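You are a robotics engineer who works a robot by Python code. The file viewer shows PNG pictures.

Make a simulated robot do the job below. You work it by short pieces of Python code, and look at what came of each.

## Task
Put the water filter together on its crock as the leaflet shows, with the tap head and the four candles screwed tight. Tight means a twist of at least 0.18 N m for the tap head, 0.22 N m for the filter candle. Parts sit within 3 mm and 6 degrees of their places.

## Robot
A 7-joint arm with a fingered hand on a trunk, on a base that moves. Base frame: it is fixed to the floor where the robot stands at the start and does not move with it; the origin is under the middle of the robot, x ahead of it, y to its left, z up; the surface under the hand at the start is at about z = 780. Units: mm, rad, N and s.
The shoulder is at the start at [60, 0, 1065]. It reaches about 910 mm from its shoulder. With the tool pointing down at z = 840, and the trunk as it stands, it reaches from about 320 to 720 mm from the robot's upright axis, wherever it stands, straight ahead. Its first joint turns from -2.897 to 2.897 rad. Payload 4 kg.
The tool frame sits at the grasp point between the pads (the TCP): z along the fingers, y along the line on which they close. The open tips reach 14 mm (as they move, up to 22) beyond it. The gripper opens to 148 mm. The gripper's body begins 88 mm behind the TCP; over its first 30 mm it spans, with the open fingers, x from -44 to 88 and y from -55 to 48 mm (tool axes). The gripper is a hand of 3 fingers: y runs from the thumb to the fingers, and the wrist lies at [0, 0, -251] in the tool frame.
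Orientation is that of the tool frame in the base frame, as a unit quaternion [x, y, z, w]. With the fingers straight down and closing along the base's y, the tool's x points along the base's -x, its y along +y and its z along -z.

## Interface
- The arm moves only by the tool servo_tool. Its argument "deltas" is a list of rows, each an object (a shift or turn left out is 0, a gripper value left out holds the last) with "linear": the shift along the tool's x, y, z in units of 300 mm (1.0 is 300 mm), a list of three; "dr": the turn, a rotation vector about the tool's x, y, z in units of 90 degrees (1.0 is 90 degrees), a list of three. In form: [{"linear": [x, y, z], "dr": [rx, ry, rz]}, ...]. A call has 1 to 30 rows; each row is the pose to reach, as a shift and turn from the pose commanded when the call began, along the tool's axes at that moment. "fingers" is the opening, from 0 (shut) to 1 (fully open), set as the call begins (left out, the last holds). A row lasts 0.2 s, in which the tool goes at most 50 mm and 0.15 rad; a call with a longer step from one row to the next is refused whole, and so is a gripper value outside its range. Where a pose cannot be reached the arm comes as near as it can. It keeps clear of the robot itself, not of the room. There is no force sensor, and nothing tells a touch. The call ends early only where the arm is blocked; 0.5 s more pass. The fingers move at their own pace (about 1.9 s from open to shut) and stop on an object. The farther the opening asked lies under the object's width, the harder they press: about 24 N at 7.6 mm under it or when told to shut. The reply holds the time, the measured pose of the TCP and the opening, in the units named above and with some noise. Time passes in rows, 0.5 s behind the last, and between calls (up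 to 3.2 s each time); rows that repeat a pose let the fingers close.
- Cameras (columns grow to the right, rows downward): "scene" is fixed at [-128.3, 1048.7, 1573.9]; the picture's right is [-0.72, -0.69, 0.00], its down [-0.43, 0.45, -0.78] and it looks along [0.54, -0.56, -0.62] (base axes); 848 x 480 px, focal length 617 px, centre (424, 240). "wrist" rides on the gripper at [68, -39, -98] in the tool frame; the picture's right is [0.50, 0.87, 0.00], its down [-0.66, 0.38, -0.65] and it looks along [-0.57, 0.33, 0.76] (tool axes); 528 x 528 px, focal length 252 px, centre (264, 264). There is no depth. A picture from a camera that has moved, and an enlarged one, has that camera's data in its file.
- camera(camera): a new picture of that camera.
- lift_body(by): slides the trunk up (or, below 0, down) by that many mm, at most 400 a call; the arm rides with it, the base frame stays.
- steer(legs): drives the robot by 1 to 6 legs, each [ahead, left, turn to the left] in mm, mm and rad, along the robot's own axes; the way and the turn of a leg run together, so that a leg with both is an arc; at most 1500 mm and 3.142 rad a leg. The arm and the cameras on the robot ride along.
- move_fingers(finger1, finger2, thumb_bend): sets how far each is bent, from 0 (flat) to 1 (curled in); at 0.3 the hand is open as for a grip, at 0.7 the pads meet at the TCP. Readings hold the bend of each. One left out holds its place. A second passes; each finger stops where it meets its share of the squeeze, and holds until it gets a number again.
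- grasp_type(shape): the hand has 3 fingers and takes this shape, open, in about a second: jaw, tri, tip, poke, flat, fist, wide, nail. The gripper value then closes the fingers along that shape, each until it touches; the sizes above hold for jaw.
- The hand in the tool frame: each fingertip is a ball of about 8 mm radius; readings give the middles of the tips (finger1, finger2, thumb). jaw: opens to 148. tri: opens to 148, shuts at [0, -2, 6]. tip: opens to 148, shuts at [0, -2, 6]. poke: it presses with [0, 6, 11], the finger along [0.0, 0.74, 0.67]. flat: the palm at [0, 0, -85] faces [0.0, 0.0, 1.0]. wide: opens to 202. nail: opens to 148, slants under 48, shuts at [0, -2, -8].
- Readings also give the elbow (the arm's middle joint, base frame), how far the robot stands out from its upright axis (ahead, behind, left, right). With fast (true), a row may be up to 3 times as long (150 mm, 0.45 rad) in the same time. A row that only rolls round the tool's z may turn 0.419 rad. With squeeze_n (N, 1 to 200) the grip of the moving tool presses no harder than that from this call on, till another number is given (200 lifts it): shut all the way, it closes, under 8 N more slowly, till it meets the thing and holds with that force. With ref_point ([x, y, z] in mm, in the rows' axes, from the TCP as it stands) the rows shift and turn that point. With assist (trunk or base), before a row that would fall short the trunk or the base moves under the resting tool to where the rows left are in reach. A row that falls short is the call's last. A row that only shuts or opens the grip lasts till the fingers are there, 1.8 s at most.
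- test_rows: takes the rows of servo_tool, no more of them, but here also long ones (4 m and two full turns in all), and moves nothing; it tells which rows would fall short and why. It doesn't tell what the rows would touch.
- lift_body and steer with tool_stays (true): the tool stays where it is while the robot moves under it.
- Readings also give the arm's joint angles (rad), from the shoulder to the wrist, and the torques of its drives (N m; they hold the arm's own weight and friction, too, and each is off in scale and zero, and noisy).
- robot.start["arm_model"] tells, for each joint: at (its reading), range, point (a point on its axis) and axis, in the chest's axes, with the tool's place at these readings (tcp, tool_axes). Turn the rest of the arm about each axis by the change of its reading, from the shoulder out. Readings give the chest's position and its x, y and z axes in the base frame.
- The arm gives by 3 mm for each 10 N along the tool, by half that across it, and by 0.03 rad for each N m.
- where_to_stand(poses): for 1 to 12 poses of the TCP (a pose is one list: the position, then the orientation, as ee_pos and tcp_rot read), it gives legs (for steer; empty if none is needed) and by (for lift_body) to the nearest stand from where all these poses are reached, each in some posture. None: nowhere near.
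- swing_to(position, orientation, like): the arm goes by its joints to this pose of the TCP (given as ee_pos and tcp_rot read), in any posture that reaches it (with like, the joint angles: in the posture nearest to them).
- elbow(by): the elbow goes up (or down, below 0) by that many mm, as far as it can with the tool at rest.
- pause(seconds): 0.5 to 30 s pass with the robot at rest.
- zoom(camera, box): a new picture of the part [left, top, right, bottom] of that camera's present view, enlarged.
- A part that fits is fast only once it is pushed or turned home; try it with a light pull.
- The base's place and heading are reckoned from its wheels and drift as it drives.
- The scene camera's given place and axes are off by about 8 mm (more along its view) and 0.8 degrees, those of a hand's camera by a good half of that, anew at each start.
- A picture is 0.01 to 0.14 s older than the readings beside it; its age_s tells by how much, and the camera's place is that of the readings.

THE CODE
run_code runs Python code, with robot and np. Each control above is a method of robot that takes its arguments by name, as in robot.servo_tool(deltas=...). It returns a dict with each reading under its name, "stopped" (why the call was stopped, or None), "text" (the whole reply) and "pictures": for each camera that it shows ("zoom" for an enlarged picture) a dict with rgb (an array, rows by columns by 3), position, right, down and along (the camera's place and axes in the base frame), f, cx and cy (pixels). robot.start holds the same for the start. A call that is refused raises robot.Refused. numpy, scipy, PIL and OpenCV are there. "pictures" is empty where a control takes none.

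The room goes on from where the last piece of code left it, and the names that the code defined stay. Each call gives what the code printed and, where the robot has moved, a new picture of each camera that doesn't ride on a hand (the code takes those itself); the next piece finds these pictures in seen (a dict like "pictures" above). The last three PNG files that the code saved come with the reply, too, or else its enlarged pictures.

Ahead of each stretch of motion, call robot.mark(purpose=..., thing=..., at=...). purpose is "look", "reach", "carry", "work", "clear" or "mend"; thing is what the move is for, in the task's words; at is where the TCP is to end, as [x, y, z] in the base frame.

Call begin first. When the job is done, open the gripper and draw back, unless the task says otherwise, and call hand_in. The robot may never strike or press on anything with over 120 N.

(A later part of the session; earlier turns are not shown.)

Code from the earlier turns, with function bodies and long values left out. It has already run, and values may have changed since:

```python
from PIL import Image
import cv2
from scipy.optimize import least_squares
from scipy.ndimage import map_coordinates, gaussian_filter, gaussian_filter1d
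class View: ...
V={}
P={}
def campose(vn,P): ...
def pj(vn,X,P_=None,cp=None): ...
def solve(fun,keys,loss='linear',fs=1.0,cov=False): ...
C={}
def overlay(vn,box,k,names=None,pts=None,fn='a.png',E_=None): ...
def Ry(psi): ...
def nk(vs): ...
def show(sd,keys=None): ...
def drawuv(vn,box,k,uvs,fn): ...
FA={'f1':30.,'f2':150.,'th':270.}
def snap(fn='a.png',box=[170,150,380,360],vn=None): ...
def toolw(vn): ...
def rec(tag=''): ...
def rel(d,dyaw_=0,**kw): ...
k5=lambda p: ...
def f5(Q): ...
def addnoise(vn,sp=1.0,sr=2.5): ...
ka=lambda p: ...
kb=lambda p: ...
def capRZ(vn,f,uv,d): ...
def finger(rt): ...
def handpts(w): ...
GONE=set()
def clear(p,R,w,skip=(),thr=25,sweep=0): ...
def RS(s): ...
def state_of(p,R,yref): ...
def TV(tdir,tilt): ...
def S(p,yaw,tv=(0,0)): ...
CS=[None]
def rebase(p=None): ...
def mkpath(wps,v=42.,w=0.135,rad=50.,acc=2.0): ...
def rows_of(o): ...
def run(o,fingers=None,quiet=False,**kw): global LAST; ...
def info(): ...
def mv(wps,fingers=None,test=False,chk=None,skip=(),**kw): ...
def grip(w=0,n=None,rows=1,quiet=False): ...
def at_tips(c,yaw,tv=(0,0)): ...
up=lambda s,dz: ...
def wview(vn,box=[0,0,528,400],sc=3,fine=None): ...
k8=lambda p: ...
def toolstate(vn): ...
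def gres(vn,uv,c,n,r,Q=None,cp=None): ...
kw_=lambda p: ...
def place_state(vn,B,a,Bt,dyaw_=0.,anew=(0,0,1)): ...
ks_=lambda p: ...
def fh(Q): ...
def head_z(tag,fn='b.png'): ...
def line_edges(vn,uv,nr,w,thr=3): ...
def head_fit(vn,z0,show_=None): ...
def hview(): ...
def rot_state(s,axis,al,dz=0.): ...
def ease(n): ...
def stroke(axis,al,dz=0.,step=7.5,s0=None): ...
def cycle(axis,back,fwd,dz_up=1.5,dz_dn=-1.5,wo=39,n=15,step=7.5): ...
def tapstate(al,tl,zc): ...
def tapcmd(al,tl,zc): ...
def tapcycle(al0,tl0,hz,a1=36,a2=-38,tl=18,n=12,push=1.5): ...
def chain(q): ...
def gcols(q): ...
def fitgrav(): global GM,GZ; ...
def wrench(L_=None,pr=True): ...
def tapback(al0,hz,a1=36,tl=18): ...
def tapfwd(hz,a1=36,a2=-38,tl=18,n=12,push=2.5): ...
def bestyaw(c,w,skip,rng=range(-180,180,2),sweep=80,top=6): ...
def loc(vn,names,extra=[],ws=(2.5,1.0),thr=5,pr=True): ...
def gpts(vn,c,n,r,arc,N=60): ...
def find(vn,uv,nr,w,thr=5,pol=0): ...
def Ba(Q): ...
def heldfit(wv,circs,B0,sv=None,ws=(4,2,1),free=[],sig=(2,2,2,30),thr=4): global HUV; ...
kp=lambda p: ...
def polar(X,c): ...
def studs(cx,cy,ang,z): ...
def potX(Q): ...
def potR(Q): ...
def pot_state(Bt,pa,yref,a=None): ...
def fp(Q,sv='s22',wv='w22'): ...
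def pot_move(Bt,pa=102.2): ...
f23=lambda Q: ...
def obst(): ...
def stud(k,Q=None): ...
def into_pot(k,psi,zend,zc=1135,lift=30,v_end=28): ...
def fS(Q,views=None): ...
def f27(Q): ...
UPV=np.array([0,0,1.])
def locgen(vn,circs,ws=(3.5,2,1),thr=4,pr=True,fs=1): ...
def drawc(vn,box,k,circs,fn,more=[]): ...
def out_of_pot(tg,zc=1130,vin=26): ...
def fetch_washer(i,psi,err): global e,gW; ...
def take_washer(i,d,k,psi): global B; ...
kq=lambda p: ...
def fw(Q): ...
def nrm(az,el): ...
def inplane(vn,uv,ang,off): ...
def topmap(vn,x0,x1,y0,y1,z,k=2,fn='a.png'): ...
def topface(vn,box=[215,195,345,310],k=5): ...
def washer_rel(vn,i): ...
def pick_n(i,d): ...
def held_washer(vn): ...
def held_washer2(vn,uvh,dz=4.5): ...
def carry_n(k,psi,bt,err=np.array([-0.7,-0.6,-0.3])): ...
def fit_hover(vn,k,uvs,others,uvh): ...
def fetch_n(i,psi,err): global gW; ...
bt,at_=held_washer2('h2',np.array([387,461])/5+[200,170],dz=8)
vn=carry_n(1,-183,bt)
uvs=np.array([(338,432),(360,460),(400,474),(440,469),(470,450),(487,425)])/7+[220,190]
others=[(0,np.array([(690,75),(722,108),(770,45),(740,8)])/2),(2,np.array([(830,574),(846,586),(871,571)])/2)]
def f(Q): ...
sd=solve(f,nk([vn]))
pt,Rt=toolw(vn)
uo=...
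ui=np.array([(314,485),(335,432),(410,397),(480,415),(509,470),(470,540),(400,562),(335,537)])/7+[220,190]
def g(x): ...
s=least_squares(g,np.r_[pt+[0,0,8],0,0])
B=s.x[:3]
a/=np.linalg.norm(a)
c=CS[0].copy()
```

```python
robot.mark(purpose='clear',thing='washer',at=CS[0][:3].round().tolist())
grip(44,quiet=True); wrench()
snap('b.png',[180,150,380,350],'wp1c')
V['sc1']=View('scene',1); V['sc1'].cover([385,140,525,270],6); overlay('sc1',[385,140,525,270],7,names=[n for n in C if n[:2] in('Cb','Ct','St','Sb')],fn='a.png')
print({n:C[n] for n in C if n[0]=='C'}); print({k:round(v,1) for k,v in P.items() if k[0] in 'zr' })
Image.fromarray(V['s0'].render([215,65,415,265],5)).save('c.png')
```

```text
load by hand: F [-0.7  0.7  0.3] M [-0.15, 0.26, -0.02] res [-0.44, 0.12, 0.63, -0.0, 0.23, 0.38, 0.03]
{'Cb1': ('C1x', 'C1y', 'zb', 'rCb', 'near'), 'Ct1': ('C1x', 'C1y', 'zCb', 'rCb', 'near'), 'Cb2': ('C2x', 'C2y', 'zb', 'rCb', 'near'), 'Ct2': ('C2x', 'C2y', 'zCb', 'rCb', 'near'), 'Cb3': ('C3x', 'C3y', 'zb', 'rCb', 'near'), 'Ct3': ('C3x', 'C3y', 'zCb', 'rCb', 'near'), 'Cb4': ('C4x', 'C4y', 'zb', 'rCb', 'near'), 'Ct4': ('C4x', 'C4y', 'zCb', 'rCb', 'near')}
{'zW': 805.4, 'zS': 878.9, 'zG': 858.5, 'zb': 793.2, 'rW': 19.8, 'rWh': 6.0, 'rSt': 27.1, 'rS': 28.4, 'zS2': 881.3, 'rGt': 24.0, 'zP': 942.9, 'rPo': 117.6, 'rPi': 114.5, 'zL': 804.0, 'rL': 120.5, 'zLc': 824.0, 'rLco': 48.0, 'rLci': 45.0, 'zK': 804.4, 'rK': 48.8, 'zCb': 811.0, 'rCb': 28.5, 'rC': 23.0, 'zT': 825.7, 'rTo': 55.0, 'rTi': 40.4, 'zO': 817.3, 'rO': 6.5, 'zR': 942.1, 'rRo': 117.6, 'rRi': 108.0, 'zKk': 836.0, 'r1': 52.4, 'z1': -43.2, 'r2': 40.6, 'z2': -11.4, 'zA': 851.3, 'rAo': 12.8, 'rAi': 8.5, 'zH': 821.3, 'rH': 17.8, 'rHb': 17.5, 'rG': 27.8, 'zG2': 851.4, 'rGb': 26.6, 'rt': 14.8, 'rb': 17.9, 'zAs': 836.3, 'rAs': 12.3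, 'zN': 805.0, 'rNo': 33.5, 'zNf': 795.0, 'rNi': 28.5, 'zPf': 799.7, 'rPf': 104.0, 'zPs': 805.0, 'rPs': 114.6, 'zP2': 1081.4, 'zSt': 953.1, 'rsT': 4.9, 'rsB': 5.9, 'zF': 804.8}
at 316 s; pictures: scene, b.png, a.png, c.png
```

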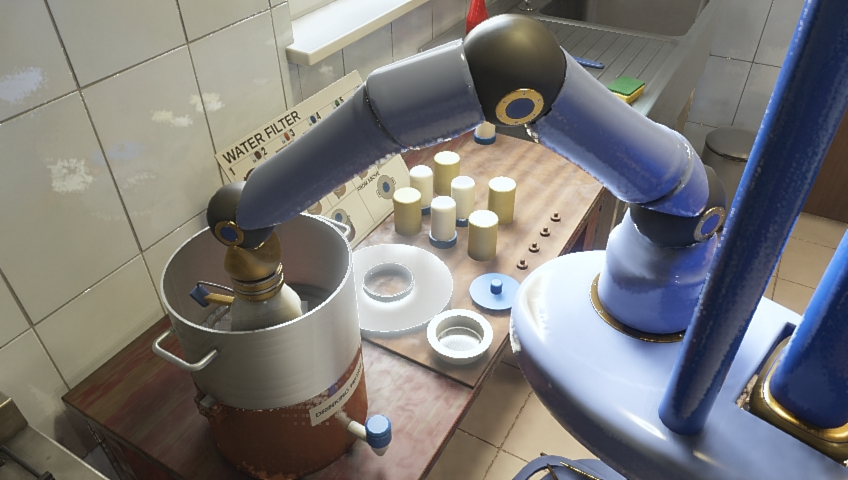

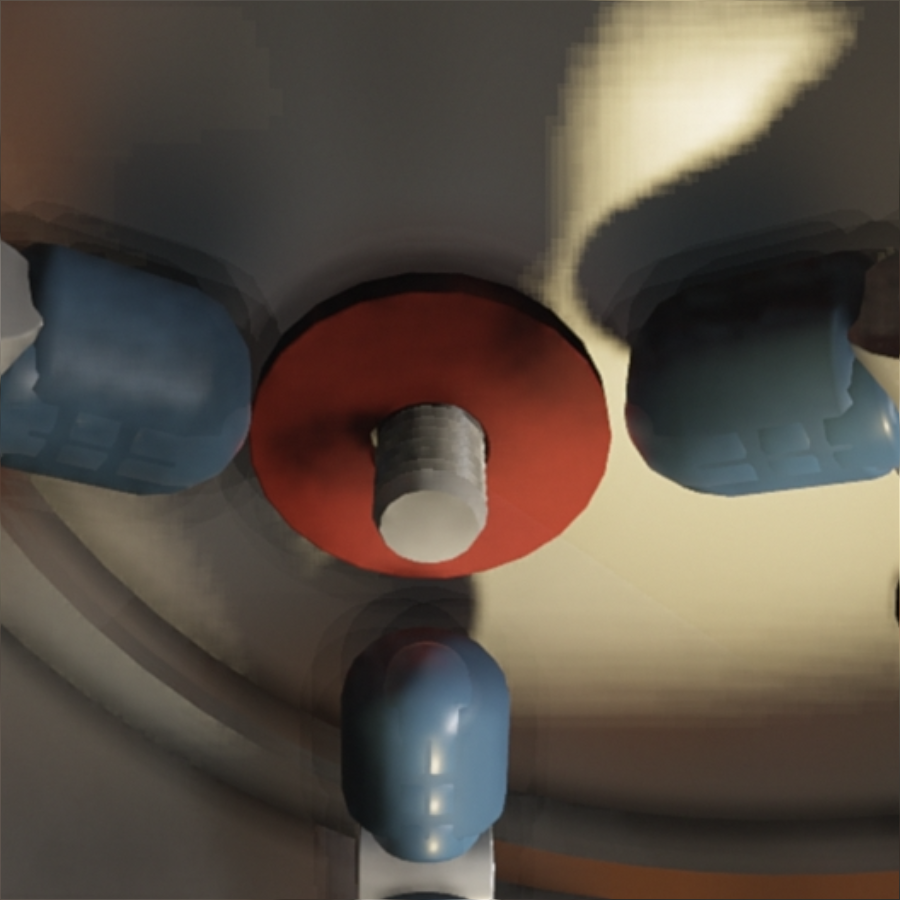

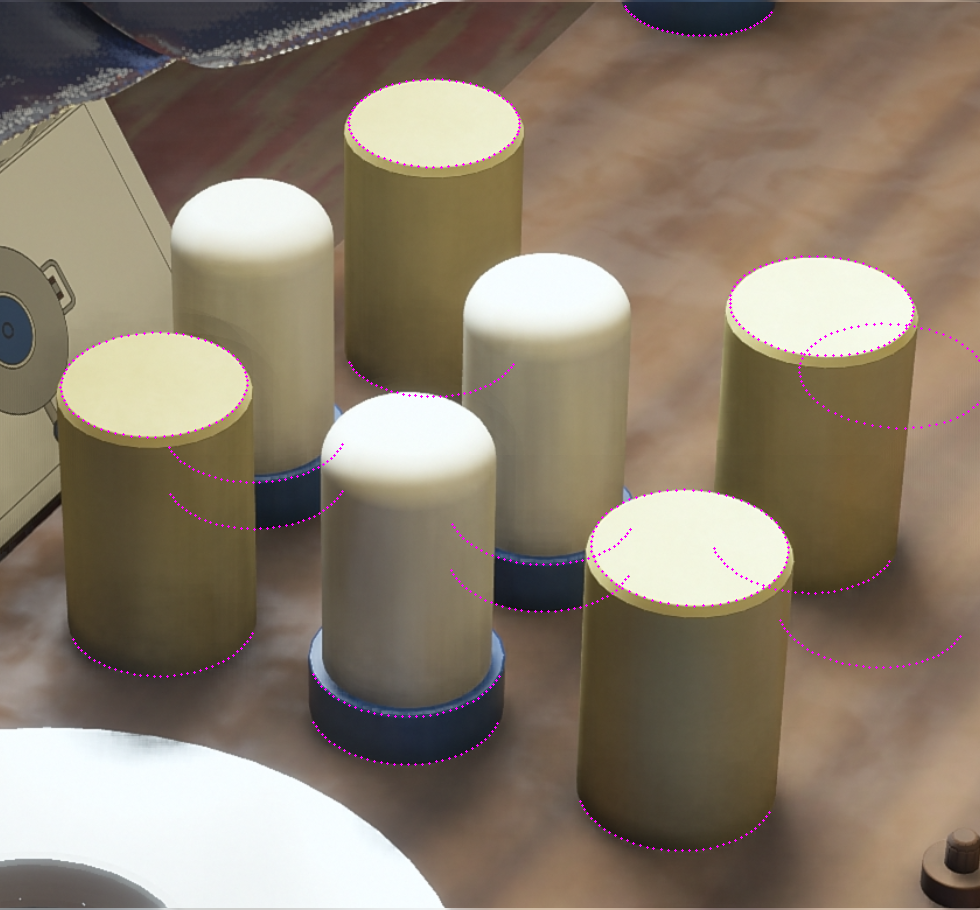

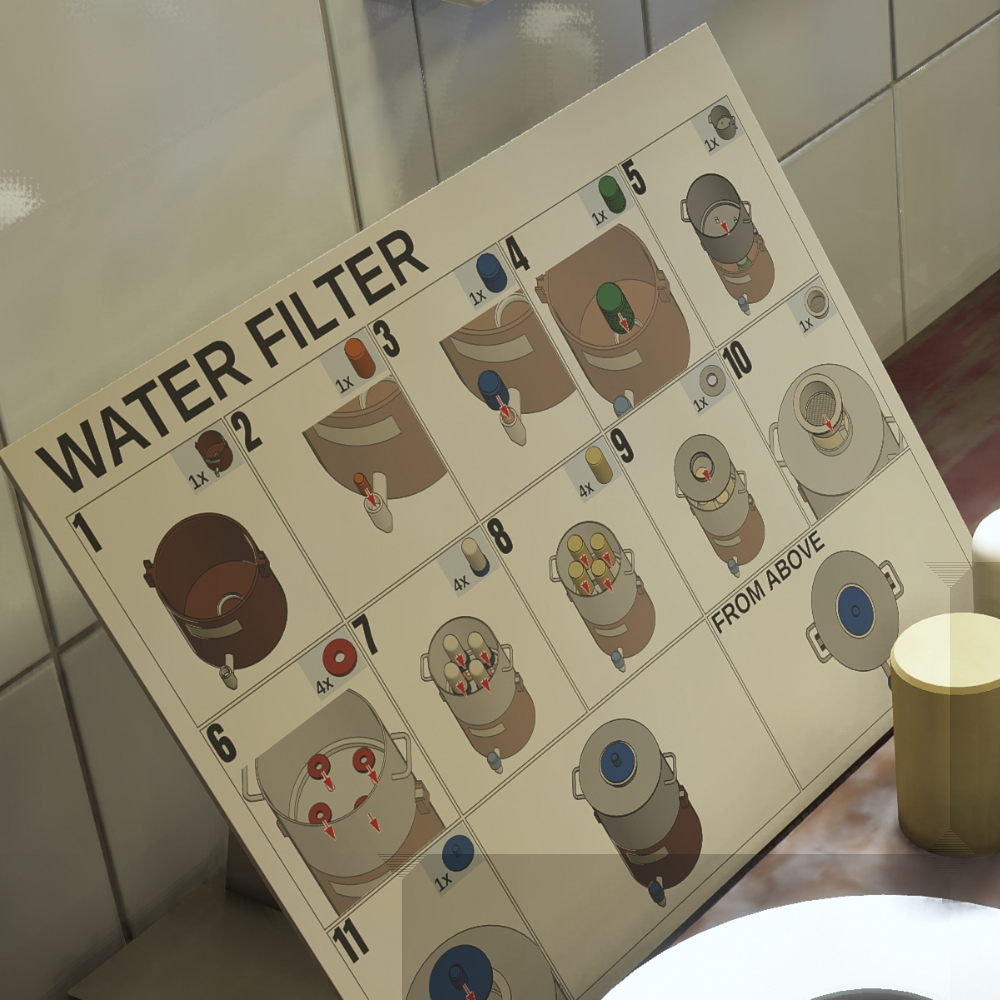

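```python
def ray_circ(vn,uv,c,r,n=UPV,Q=None):
    pos,R=campose(vn,Q or P); v=V[vn]; d=np.c_[(uv-v.c)/v.f,np.ones(len(uv))]@R.T; d/=np.linalg.norm(d,axis=1)[:,None]
    n=np.asarray(n,float)/np.linalg.norm(n); e1=np.cross(n,[0,1,0]); e1/=np.linalg.norm(e1); e2=np.cross(n,e1)
    a=np.linspace(0,2*np.pi,360,endpoint=False); X=c+r*(np.cos(a)[:,None]*e1+np.sin(a)[:,None]*e2)-pos
    return np.linalg.norm(np.cross(d[:,None],X[None]),axis=2).min(1)
def ray_line(vn,uv,c,n=UPV,Q=None):
    pos,R=campose(vn,Q or P); v=V[vn]; d=np.c_[(uv-v.c)/v.f,np.ones(len(uv))]@R.T; m=np.cross(d,n); m/=np.linalg.norm(m,axis=1)[:,None]
    return np.abs(m@(c-pos))
im=V['sc1'].render([385,140,525,270],7).astype(float).mean(2)
res={}
for i,(cx,cy) in {1:(409,455),2:(547,312),3:(252,238)}.items():
    pts=[]
    for a in np.radians(np.arange(10,171,8)):
        s=np.arange(45,100,0.25); xs=cx+s*np.cos(a); ys=cy-s*np.sin(a)
        pr=cv2.remap(im.astype(np.float32),xs[None].astype(np.float32),ys[None].astype(np.float32),cv2.INTER_LINEAR)[0]; g=gaussian_filter1d(pr,3,order=1); j=g.argmin()
        pts.append((xs[j]+.5,ys[j]+.5))
    res[i]=np.array(pts)/7+[385,140]
side={1:np.array([(321,500),(322,600),(495,500),(493,600)]),2:np.array([(463,350),(629,350),(626,450)]),3:np.array([(172,280),(333,280),(334,380)])}
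def f(x):
    R_,zt,rf=x[:3]; o=[]
    for j,i in enumerate((1,2,3)):
        c=np.array([P[f'C{i}x'],P[f'C{i}y'],zt-rf])+x[3+j]*np.array([0.72,0.69,0])
        o+=[ray_circ('sc1',res[i],c,R_-rf)-rf,ray_line('sc1',side[i]/7+[385,140],c)-R_]
    return np.concatenate(o)
s=least_squares(f,[24,895,12,0,0,0],loss='soft_l1',f_scale=0.2); print(s.x.round(2).tolist(),np.abs(f(s.x)).mean())
print(np.sqrt(np.diag(np.linalg.inv(s.jac.T@s.jac)))*0.15)
print(FA)
```

```text
[24.76, 893.26, 12.14, -0.13, 0.24, 0.04] 0.05181879055281776
[0.1 0.2 0.4 0.  0.1 0.1]
{'f1': 30.0, 'f2': 150.0, 'th': 270.0}
at 316 s; pictures: none, as the robot has not moved
```

```python
print(bestyaw([P['C1x'],P['C1y'],875],64,['C1'],rng=range(-120,40,4)))
robot.mark(purpose='reach',thing='filter candle',at=[518,306,881])
s0_=CS[0]; inw=np.r_[P['Qx']-s0_[0],P['Qy']-s0_[1],0]; inw/=np.linalg.norm(inw)
wps=[(S(s0_[:3]+inw*4+[0,0,22],s0_[3],s0_[4:]),16),S(np.r_[s0_[:2]+inw[:2]*20,1100],s0_[3],s0_[4:]),S([405,745,1150],-150)]
o=mv(wps,test=True,chk=70,rad=[12,30],skip=['floor','board']); run(o)
wview('top1',[0,0,528,400],2); overlay('top1',[0,0,528,400],2,names=[],pts=[stud(j) for j in range(4)],fn='a.png')
```

```text
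(12.5, -48, [(12.5, 'S4', 'f22'), (13.1, 'S2', 'th2')])
(7.1, -84, [(7.1, 'S2', 'th2'), (7.4, 'C2', 'f21'), (29.5, 'S4', 'f12')])
(5.7, 32, [(5.7, 'S2', 'f12'), (7.3, 'C2', 'th1'), (26.4, 'S4', 'f22')])
(4.1, -4, [(4.1, 'S4', 'f22'), (5.7, 'C2', 'th1'), (28.1, 'S2', 'f12')])
(2.2, 12, [(2.2, 'C2', 'th1'), (11.7, 'S4', 'f22'), (16.1, 'S2', 'f12')])
None
rows 11 clear {'pot': (-0.7, 'th0', [366.0, 805.0, 941.0]), 'hd02': (7.2, 'th0', [366.0, 805.0, 941.0]), 'hd01': (13.7, 'th0', [366.0, 805.0, 941.0])}
every row is in reach
fingertips at the last pose, as now bent (base frame): [[432.0, 754.0, 1158.0], [387.0, 729.0, 1158.0], [387.0, 779.0, 1159.0]]
t 318.1 cmd [ 405.  745. 1150. -150.    0.    0.] cam-cmd [-0.3  0.2 -0.1  0.1 -0.   0.1] ee-cmd [-0.5 -1.5  0.5] w 43.5
    q [-1.16, 0.47, -0.53, 1.37, 0.23, 1.37, 1.68] tq [0.2, -14.28, -1.4, -6.52, -0.11, 0.13, 0.0]
at 318 s; pictures: scene, a.png
```

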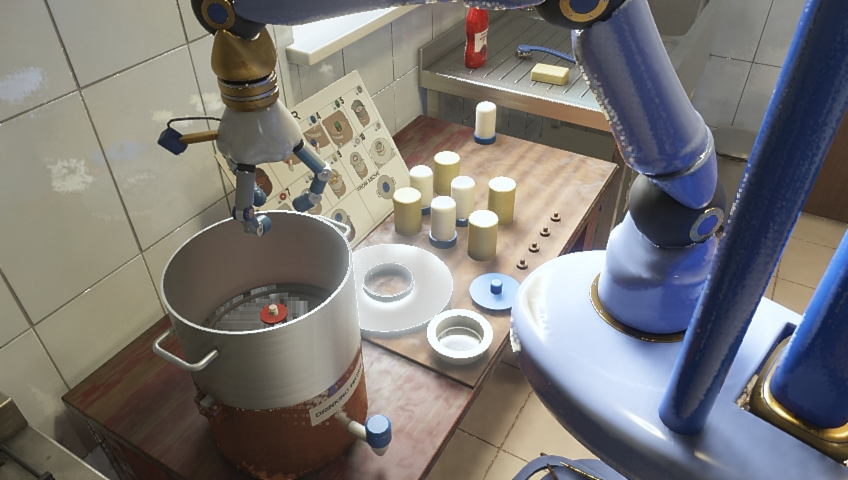

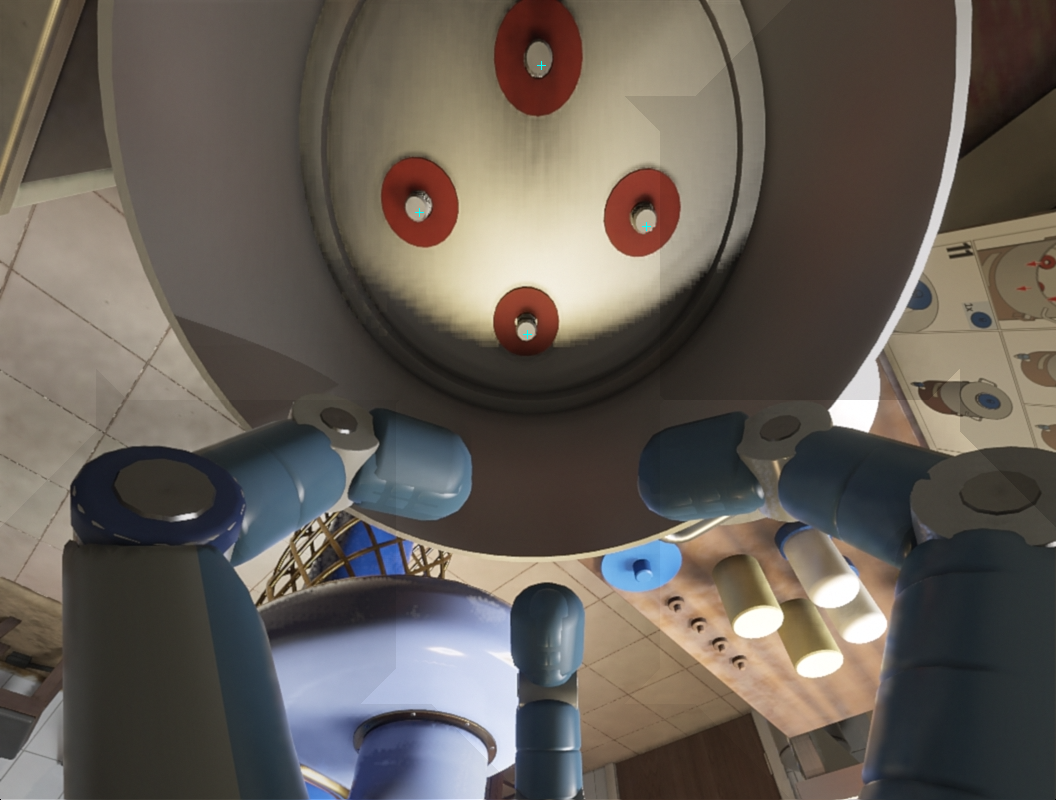

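```python
r=robot.grasp_type(shape='jaw'); LAST=r; print(r['width'],r['stopped'])
gC=S([P['C1x'],P['C1y'],880],-48); err=np.array([-1,1,2.5,0,0,0]); tg=up(gC-err,5)
wps=[S([470,500,1125],-100),up(tg,110),(up(tg,40),26),(tg,12)]
o=mv(wps,test=True,chk=62,rad=[90,60,10],skip=['C1']); run(o,fingers=62,squeeze_n=8)
vn='c1'; wview(vn,[140,130,400,390],3)
cc=np.array([P['C1x'],P['C1y'],793.3])
drawc(vn,[140,130,400,390],3.5,[(cc,28.4,'near'),(cc+[0,0,17],28.4,'near'),(cc+[0,0,18],24.75,'near'),(cc+[0,0,100],12.6,'all')],'a.png')
```

```text
144.4 None
rows 21 clear {'S4': (13.5, 'f22', [519.0, 305.0, 882.0])}
every row is in reach
fingertips at the last pose, as now bent (base frame): [[502.0, 393.0, 877.0], [596.0, 289.0, 878.0], [460.0, 260.0, 877.0]]
t 323.6 cmd [519.3 305.4 882.5 -48.    0.    0. ] cam-cmd [ 1.  -0.1  0.9 -0.1 -0.4  0. ] ee-cmd [ 0.8 -2.8  2.1] w 62.5
    q [-0.04, 0.74, -0.3, 1.79, 0.32, 0.65, -1.16] tq [0.69, -16.31, -1.13, -4.61, -0.07, 0.22, 0.02]
at 324 s; pictures: scene, a.png
```

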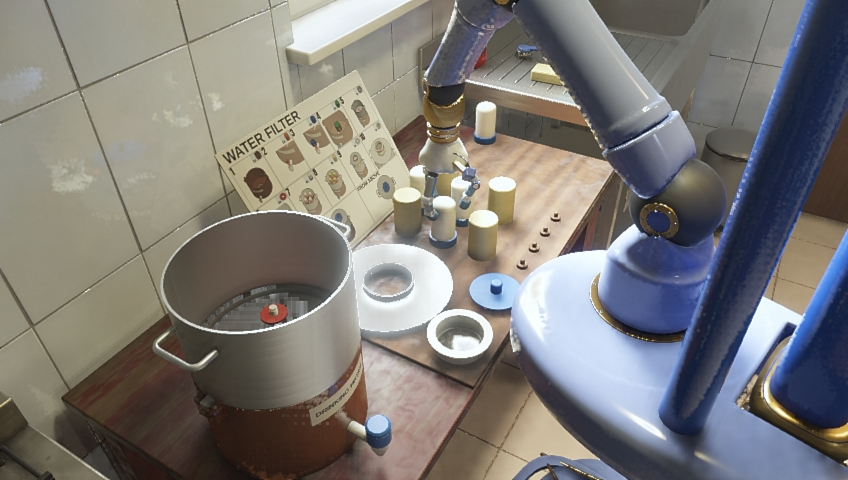

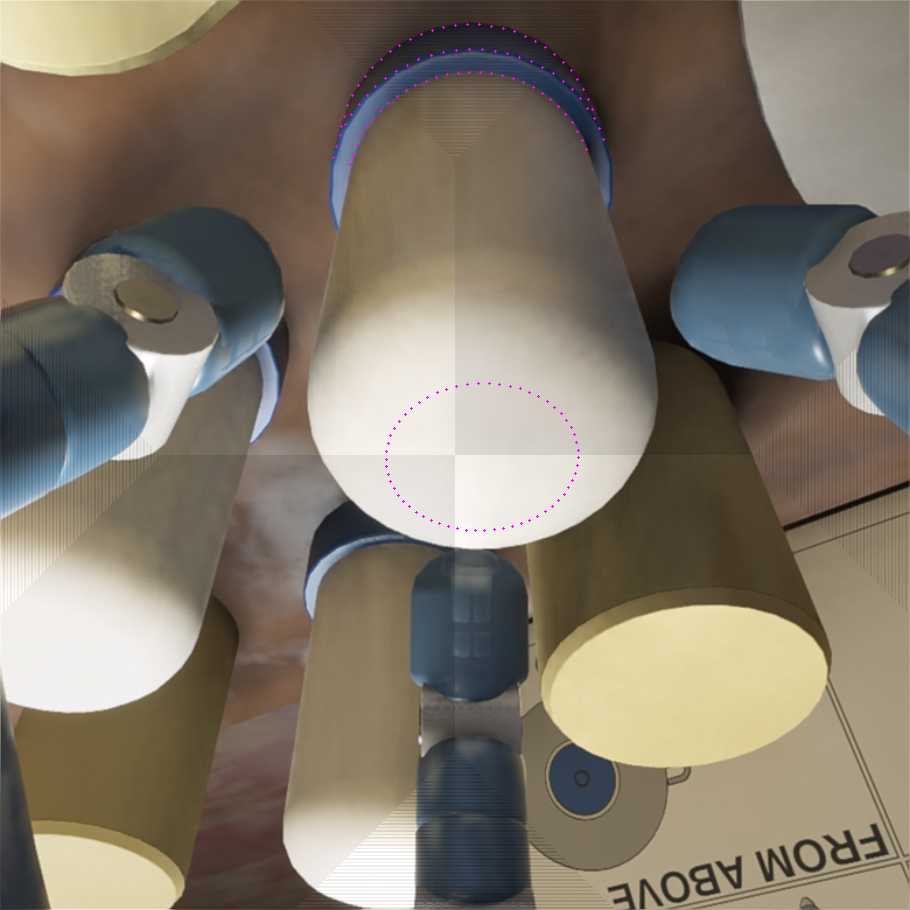

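```python
RC,HC,RF=24.75,100.0,12.1
def basis(a):
    a=np.asarray(a,float)/np.linalg.norm(a); e1=np.cross([0,1,0],a); e1/=np.linalg.norm(e1); return a,e1,np.cross(a,e1)
def candle_sil(vn,B,a,hs=(24,82)):
    pos,R=campose(vn,P); a,e1,e2=basis(a); c=B+a*(HC-RF); D=[];N=[]
    for ph in np.radians(np.arange(0,360,6)):
        e=np.cos(ph)*e1+np.sin(ph)*e2; v=c+(RC-RF)*e-pos; A_,B_=v@e,v@a; m=np.hypot(A_,B_); t0=np.arctan2(B_,A_)
        for th in (t0+np.arccos(-RF/m),t0-np.arccos(-RF/m)):
            th=(th+np.pi)%(2*np.pi)-np.pi
            if 0<=th<=np.pi/2: n=np.cos(th)*e+np.sin(th)*a; D.append(c+(RC-RF)*e+RF*n); N.append(n)
    v=pos-B; v-=(v@a)*a; L=np.linalg.norm(v); u=v/L; w=np.cross(a,u); Sd=[];Sn=[]
    for sg in (1,-1):
        n=u*RC/L+sg*w*np.sqrt(max(0,1-(RC/L)**2))
        for h in np.linspace(hs[0],hs[1],14): Sd.append(B+a*h+RC*n); Sn.append(n)
    def un(X,N):
        X=np.array(X);N=np.array(N); uv=pj(vn,X); d=pj(vn,X+0.01*N)-uv; return uv,d/np.linalg.norm(d,axis=1)[:,None]
    return un(D,N),un(Sd,Sn)
def torus_res(vn,uv,c,a,Q):
    pos,R=campose(vn,Q); v=V[vn]; d=np.c_[(uv-v.c)/v.f,np.ones(len(uv))]@R.T; d/=np.linalg.norm(d,axis=1)[:,None]
    a,e1,e2=basis(a); ph=np.linspace(0,2*np.pi,180,endpoint=False); X=c+(RC-RF)*(np.cos(ph)[:,None]*e1+np.sin(ph)[:,None]*e2)-pos
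    D=np.linalg.norm(np.cross(d[:,None],X[None]),axis=2); i=D.argmin(1); j=np.arange(len(uv)); y0,y1,y2=D[j,i-1],D[j,i],D[j,(i+1)%180]
    return (y1-(y2-y0)**2/(8*(y0-2*y1+y2)+1e-12)-RF)*v.f/np.linalg.norm(c-pos)
CCIRC=[(0,28.4,(-1.1,1.1)),(18,24.75,(-1.15,1.15))]
def candle_obs(vn,B,a,w,thr=4):
    (du,dn),(su,sn)=candle_sil(vn,B,a)
    return find(vn,du,dn,w,thr),find(vn,su,sn,w,thr),[(find(vn,*gpts(vn,B+a*h,a,r_,arc),w,thr*0.7),h,r_) for h,r_,arc in CCIRC]
def candle_res(vn,ob,B,a,Q):
    ed,es,ec=ob; pos,_=campose(vn,Q); o=[]
    if len(ed): o.append(torus_res(vn,ed,B+a*(HC-RF),a,Q))
    if len(es): o.append((ray_line(vn,es,B,a,Q)-RC)*V[vn].f/np.linalg.norm(B+a*50-pos))
    o+=[gres(vn,e,B+a*h,a,r_,Q) for e,h,r_ in ec if len(e)]
    return np.concatenate(o)
def candle_uv(vn,B,a):
    (du,dn),(su,sn)=candle_sil(vn,B,a); return [du,su]+[gpts(vn,B+a*h,a,r_,arc)[0] for h,r_,arc in CCIRC]
def candlefit(vn,B0,a0=(0,0,1),sa=30,ws=(4,2,1),box=[140,130,400,390],fn='a.png'):
    a0=np.array(a0,float)/a0[2]; x=np.r_[B0,a0[:2]*1000]; x0=x.copy()
    ba=lambda x:(x[:3],np.r_[x[3:]/1000,1]/np.linalg.norm(np.r_[x[3:]/1000,1]))
    for w in ws:
        ob=candle_obs(vn,*ba(x),w)
        s=least_squares(lambda x:np.r_[candle_res(vn,ob,*ba(x),P)/0.4,(x-x0)/[4,4,4,sa,sa]],x,loss='cauchy'); x=s.x
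    B,a=ba(x); rr=candle_res(vn,ob,B,a,P); sd=np.sqrt(np.diag(np.linalg.inv(s.jac.T@s.jac)))
    print('   candle B',B,'tilt mrad',x[3:],'sd',sd,'n',len(ob[0]),len(ob[1]),[len(e[0]) for e in ob[2]],'med',np.median(np.abs(rr)).round(2))
    if fn: drawuv(vn,box,900/(box[2]-box[0]),candle_uv(vn,B,a),fn)
    return B,a
B,a=candlefit(vn,cc); print(toolstate(vn)); B,a=candlefit(vn,cc,sa=4)
```

```text
candle B [518.5 306.5 791.8] tilt mrad [4.2 1.1] sd [0.1 0.1 0.2 2.3 1.3] n 36 28 [30, 30] med 0.12
[520.4 305.3 883.4 -48.1  -0.4   0. ]
   candle B [518.5 306.5 791.8] tilt mrad [3.6 1.1] sd [0.1 0.1 0.2 2.3 1.3] n 36 28 [30, 30] med 0.11
at 324 s; pictures: a.png
```

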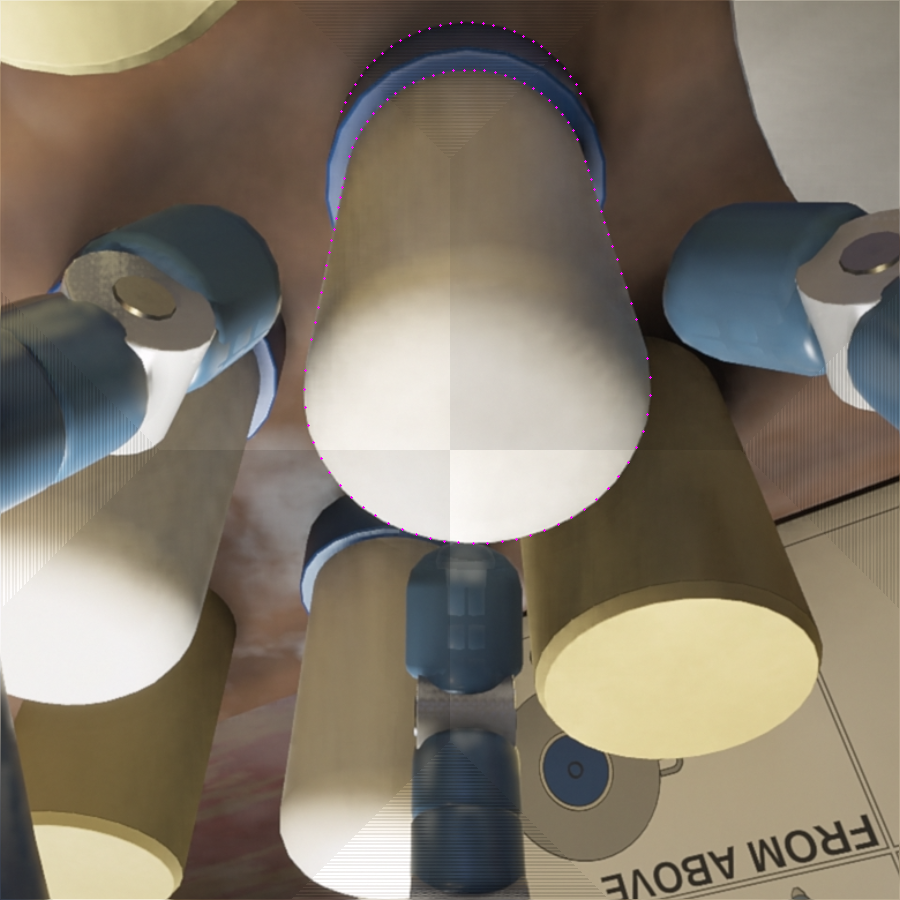

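```python
def take_candle(i,B,a,vn,k):
    pt,Rt=toolw(vn); want=B+a*86; d=want-pt
    mv([CS[0]+np.r_[d,0,0,0]],v=4,quiet=True); r=grip(0,10,quiet=True); print(r['width'],r['fingertips']); assert 42<r['width']<50
    GONE.add(f'C{i}')
    robot.mark(purpose='carry',thing='filter candle',at=np.r_[stud(k)[:2],1036].round().tolist())
take_candle(1,B,a,vn,0)
mv([(up(CS[0],20),10),(up(CS[0],120),30)],rad=8); wrench()
vn='hc1'; wview(vn,[140,130,400,390],3); pt,Rt=toolw(vn)
B,a=candlefit(vn,pt+Rt[:,2]*86,-Rt[:,2]); bt,at_=Rt.T@(B-pt),Rt.T@a; print(bt,np.round(at_,4).tolist())
```

```text
47.2 [[24.6, 14.7, 4.8], [-26.8, 16.0, 6.3], [0.4, -30.8, 6.0]]
t 328.0 cmd [517.7 306.7 996.9 -48.    0.    0. ] cam-cmd [-2.1  0.3  2.9 -0.1 -0.4 -0.1] ee-cmd [-1.  -0.2  1.4] w 47.2
    q [-0.12, 0.51, -0.38, 1.77, 0.23, 0.9, -1.09] tq [0.56, -15.31, -1.11, -6.42, -0.14, 0.15, 0.04]
   load by hand: F [ 1.8 -0.4  2.9] M [0.07, 0.59, -0.04] res [0.16, -0.68, -0.14, -1.14, -0.05, 0.12, 0.04]
   candle B [515.7 305.3 913.5] tilt mrad [7.5 1.3] sd [0.1 0.1 0.2 2.7 1.4] n 36 19 [30, 30] med 0.1
[-0.8 -0.8 86.3] [-0.0097, 0.0034, -0.9999]
at 328 s; pictures: scene, a.png
```

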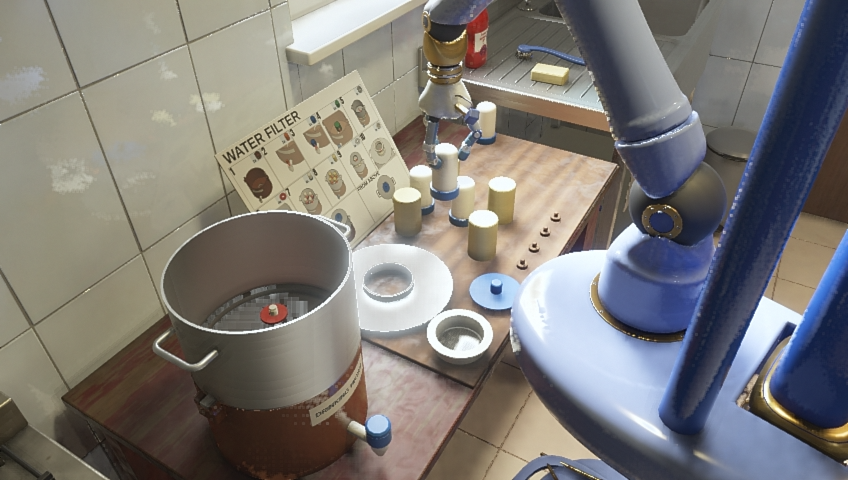

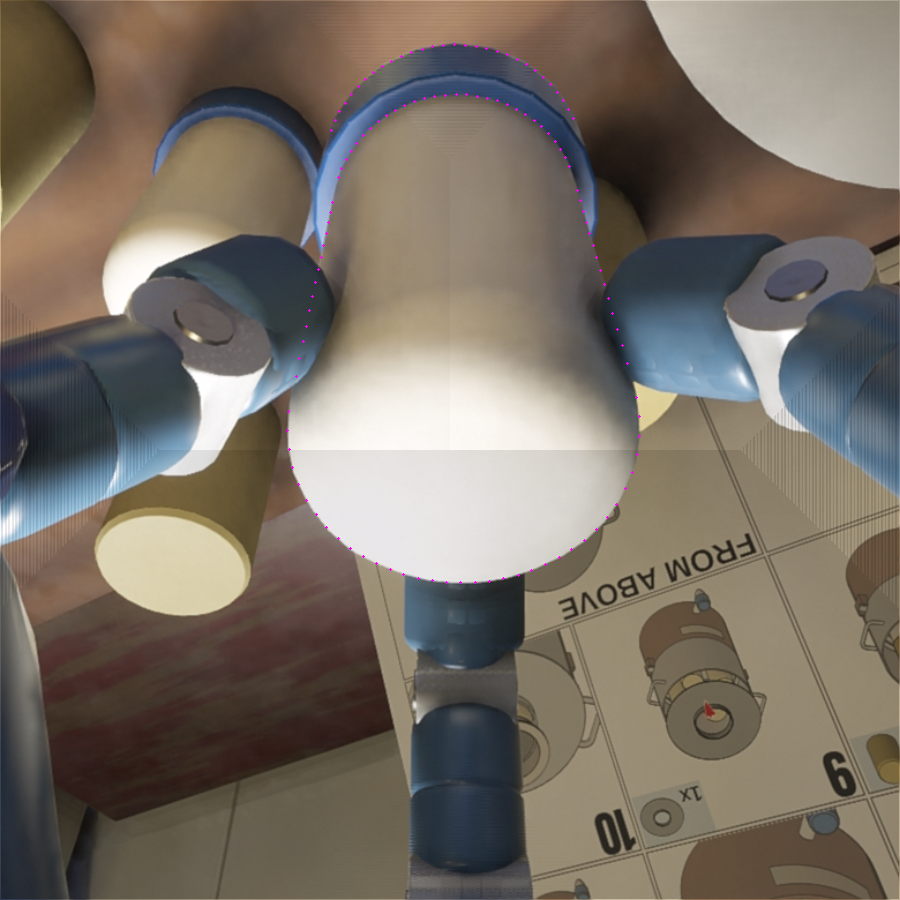

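```python
def carry_c(k,psi,bt,at_,err=np.array([-1.0,-0.6,-0.5]),via=[440,560,1200],hov=5):
    st_=stud(k); R0=Ry(psi); aw=R0@at_; tv=np.degrees(np.array([aw[1],-aw[0]]))
    e_=S([0,0,0],psi,tv); e_[:3]=st_+[0,0,hov]-RS(e_)@bt-err; s0_=CS[0]; q=np.array([P['Qx'],P['Qy']]); m=(q+e_[:2])/2
    if k==0: m=q+(e_[:2]-q)*0.3
    wps=[S([s0_[0]-5,s0_[1]+20,1120],s0_[3]+(psi-s0_[3])*0.15),S(via,s0_[3]+(psi-s0_[3])*0.6),S(np.r_[m,1195],psi-(psi-s0_[3])*0.08,tv),(S(np.r_[e_[:2],1095],psi,tv),30),(up(e_,18),24),(e_,9)]
    o=mv(wps,test=True,chk=47,rad=[60,70,35,20,8],skip=['floor','board'])
    b=np.array([s[:3]+RS(s)@bt for s in o]); rr=np.hypot(b[:,0]-q[0],b[:,1]-q[1]); near=(rr>114.5-34)&(rr<117.6+75); print('base over rim',(b[near,2]-1081.5).min())
    return o
def hover_view(k):
    vn=f'cp{k}'; wview(vn,[0,0,528,400],2.5); pt,Rt=toolw(vn)
    drawc(vn,[0,0,528,400],2,[(stud(j),4.9,'all') for j in range(4)]+[(stud(j)-[0,0,10.6],19.8,'all') for j in range(4)]+[([P['Qx'],P['Qy'],1081.5],114.5,'all')],'b.png',more=candle_uv(vn,pt+Rt@bt,Rt@at_))
    return vn
o=carry_c(0,100,bt,at_)
```

```text
rows 27 clear {'pot': (2.0, 'th1', [448.0, 820.0, 1045.0])}
every row is in reach
fingertips at the last pose, as now bent (base frame): [[435.0, 802.0, 1039.0], [424.0, 852.0, 1039.0], [474.0, 834.0, 1039.0]]
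base over rim 29.821069130169235
at 328 s; pictures: scene
```

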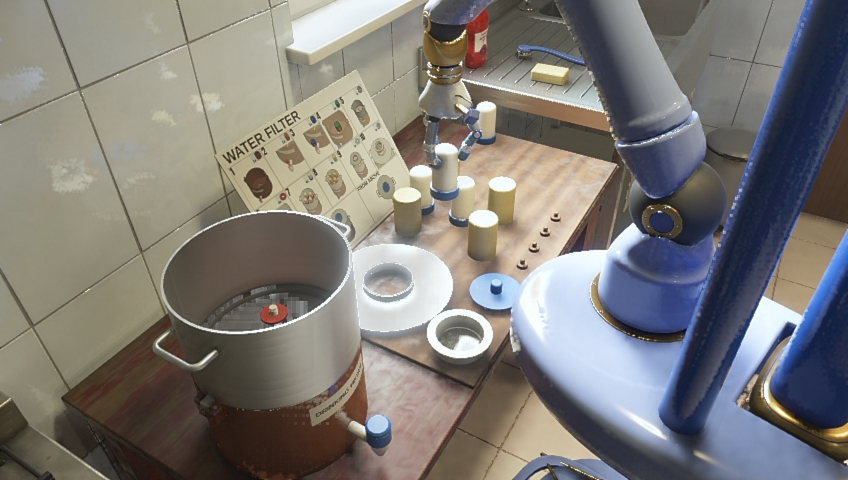

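```python
run(o); W0=wrench(); vn=hover_view(0)
```

```text
t 333.6 cmd [ 448.1  820.5 1044.9  100.     0.5    0.3] cam-cmd [-0.3 -0.2  0.6  0.1 -0.2  0.3] ee-cmd [-0.2 -2.6 -0.7] w 47.7
    q [-0.7, 0.78, 0.25, 1.12, -0.18, 1.26, -2.39] tq [0.08, -21.27, 1.64, -6.88, -0.09, -0.01, 0.05]
   load by hand: F [-0.7 -0.1  3. ] M [0.03, -0.22, -0.05] res [-0.32, -1.99, 0.05, -0.85, -0.01, -0.04, 0.05]
at 334 s; pictures: scene, b.png
```

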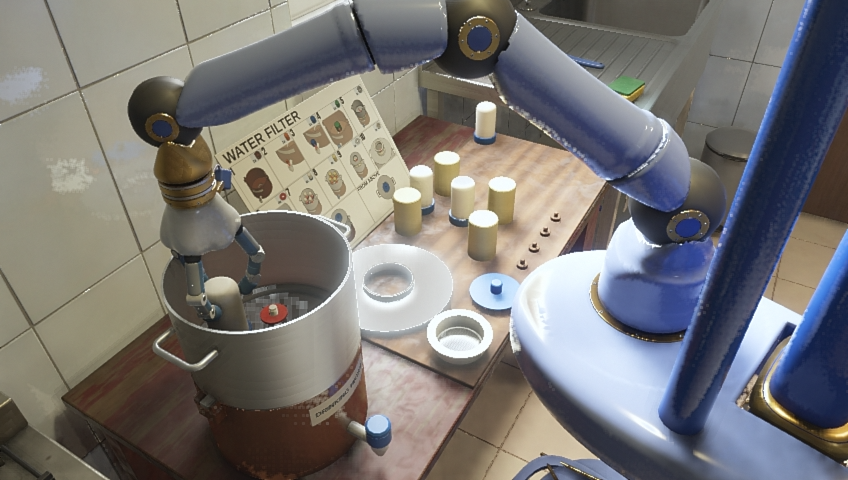

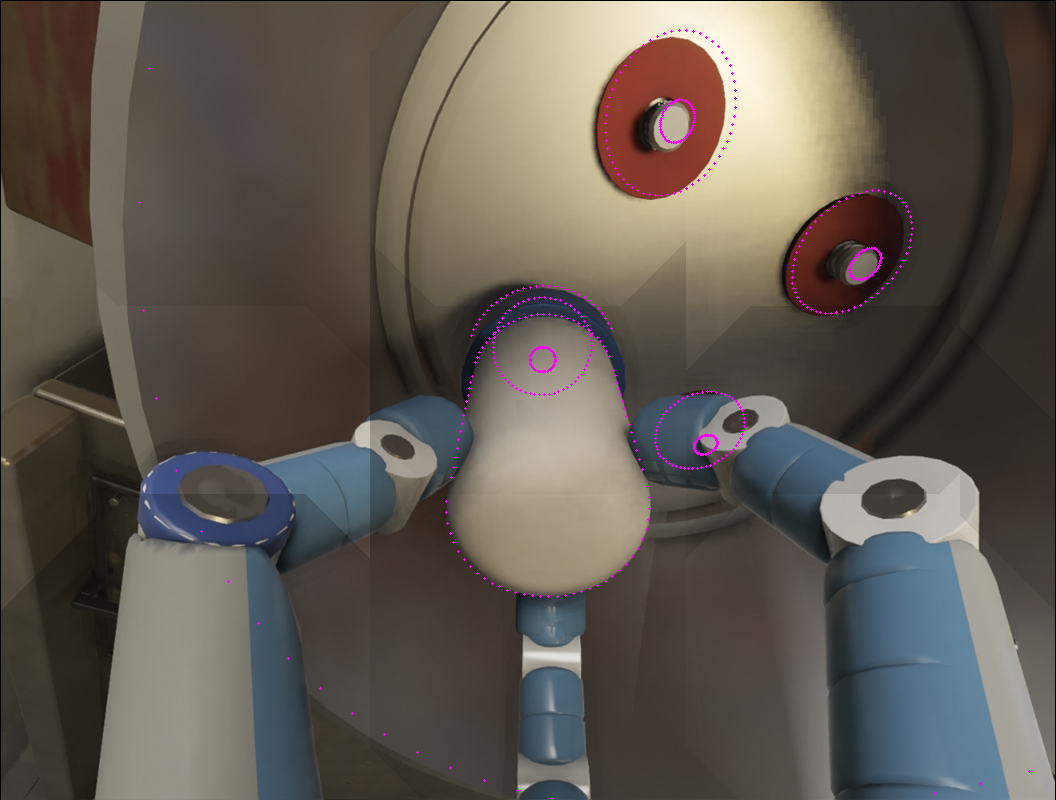

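```python
def potcircs(free,rim=True):
    cs=[]
    for j in free: cs+=[(stud(j),4.95,'all',0),(stud(j)-[0,0,10.6],19.8,'all',0)]
    if rim: cs+=[([P['Qx'],P['Qy'],1081.5],114.5,'all',0),([P['Qx'],P['Qy'],1081.5],117.6,'all',0)]
    return cs
vn='cp0'; V[vn].cover([290,0,470,170],3)
def seedfit(vn,pairs):
    return solve(lambda Q:np.concatenate([(pj(vn,X,Q)-np.array(uv))/0.7 for X,uv in pairs]),nk([vn]))
seedfit(vn,[(stud(3),(672/2,125/2)),(stud(2),(862/2,266/2))])
e=locgen(vn,potcircs([2,3],False),ws=(2,1.2,1))
drawc(vn,[0,0,528,400],2,[c[:3] for c in potcircs([2,3])],'b.png')
drawc(vn,[280,0,480,180],4.5,[c[:3] for c in potcircs([2,3])],'c.png')
pt,Rt=toolw(vn); B,a=candlefit(vn,pt+Rt@bt,Rt@at_); print('stud-B',stud(0)-B,'in hand',Rt.T@(B-pt))
```

```text
cp0_x=-0.5±0.4, cp0_y=-2.1±0.4, cp0_z=-1.7±0.4, cp0_rx=-1.9±2.2, cp0_ry=-0.3±2.0, cp0_rz=-3.6±0.9
    [(60, 0.07), (24, 0.55), (60, 0.14), (21, 0.67)]
   tool-cmd [-0.6 -2.2 -1.2 -0.1 -0.3  0.2]
   candle B [446.8 820.1 957. ] tilt mrad [ 7.6 -4. ] sd [0.1 0.1 0.2 3.  2.4] n 31 20 [30, 30] med 0.15
stud-B [ 0.5  1.4 -3.9] in hand [-1.5 -0.4 86.7]
at 334 s; pictures: b.png, c.png, a.png
```

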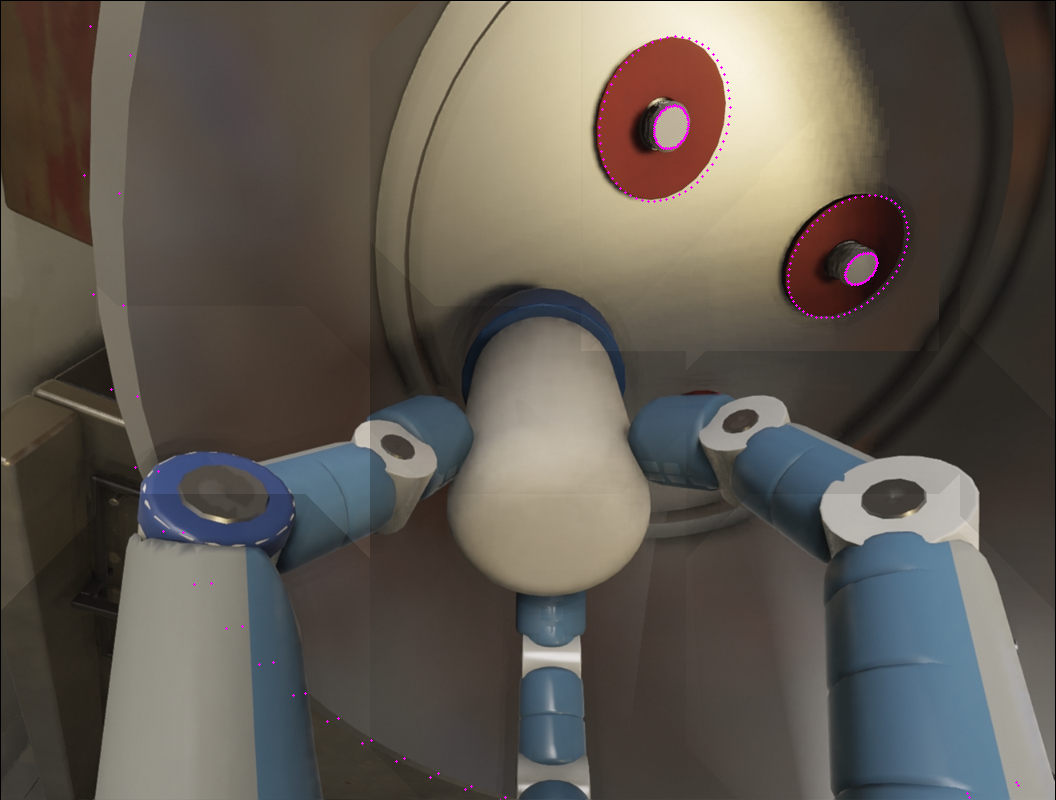

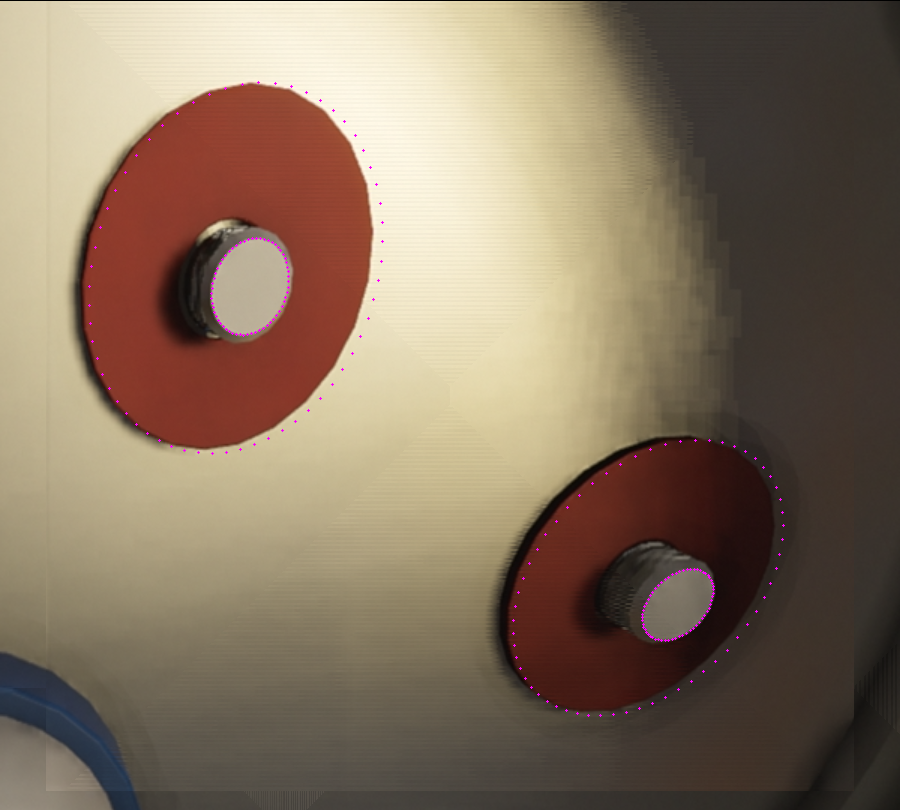

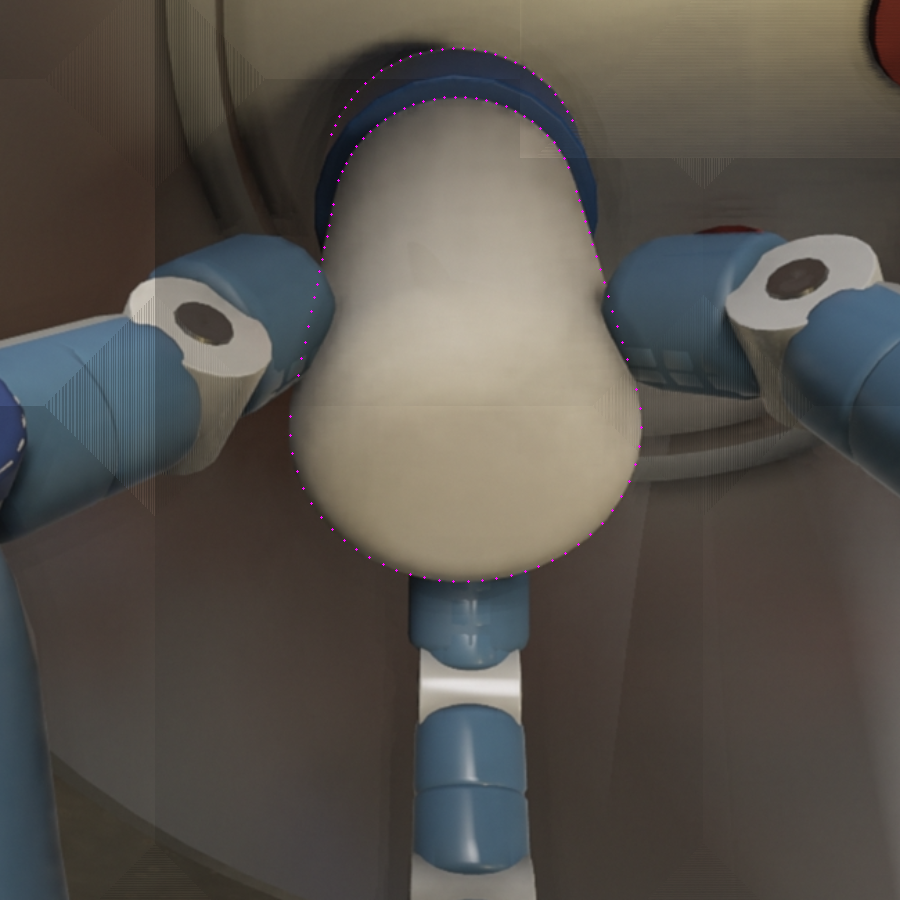

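```python
d=stud(0)-B; c=CS[0]+[d[0],d[1],0,0,0,0]
mv([(up(c,-2.5),2.5),(up(c,d[2]-4),3)],rad=1.5); w=wrench()
def candle_now(k,free,B0,a0=(0,0,1),vn='cn',fn='a.png'):
    wview(vn,[130,0,528,330],2.6)
    e=locgen(vn,[c for c in potcircs(free,False) if c[1]<10],ws=(3,1.5,1),pr=False) if free else None
    B,a=candlefit(vn,B0,a0,fn=fn,box=[140,100,400,360]); pt,Rt=toolw(vn); print('   B-stud',B-stud(k),'in hand',Rt.T@(B-pt)); return B,a
B,a=candle_now(0,[2,3],stud(0)-[0,0,4])
```

```text
t 335.1 cmd [ 448.7  821.9 1037.1  100.     0.5    0.3] cam-cmd [ 0.2  1.6  1.   0.1 -0.  -0.1] ee-cmd [-0.8  0.9 -1. ] w 44.9
    q [-0.7, 0.79, 0.25, 1.12, -0.18, 1.25, -2.38] tq [0.97, -20.73, 1.5, -6.58, -0.15, -0.4, -0.01]
   load by hand: F [ 0.5 -0.7  1. ] M [0.46, -0.17, 0.01] res [0.57, -1.32, -0.1, -0.55, -0.07, -0.43, -0.01]
   tool-cmd [-1.3 -0.5 -0.3 -0.1 -0.1 -0.1]
   candle B [446.9 822.3 949. ] tilt mrad [ 0.8 16.8] sd [0.1 0.1 0.3 3.4 2.9] n 29 17 [30, 30] med 0.13
   B-stud [-0.4  0.7 -4.2] in hand [-0.2  0.1 87.8]
at 335 s; pictures: scene, a.png
```

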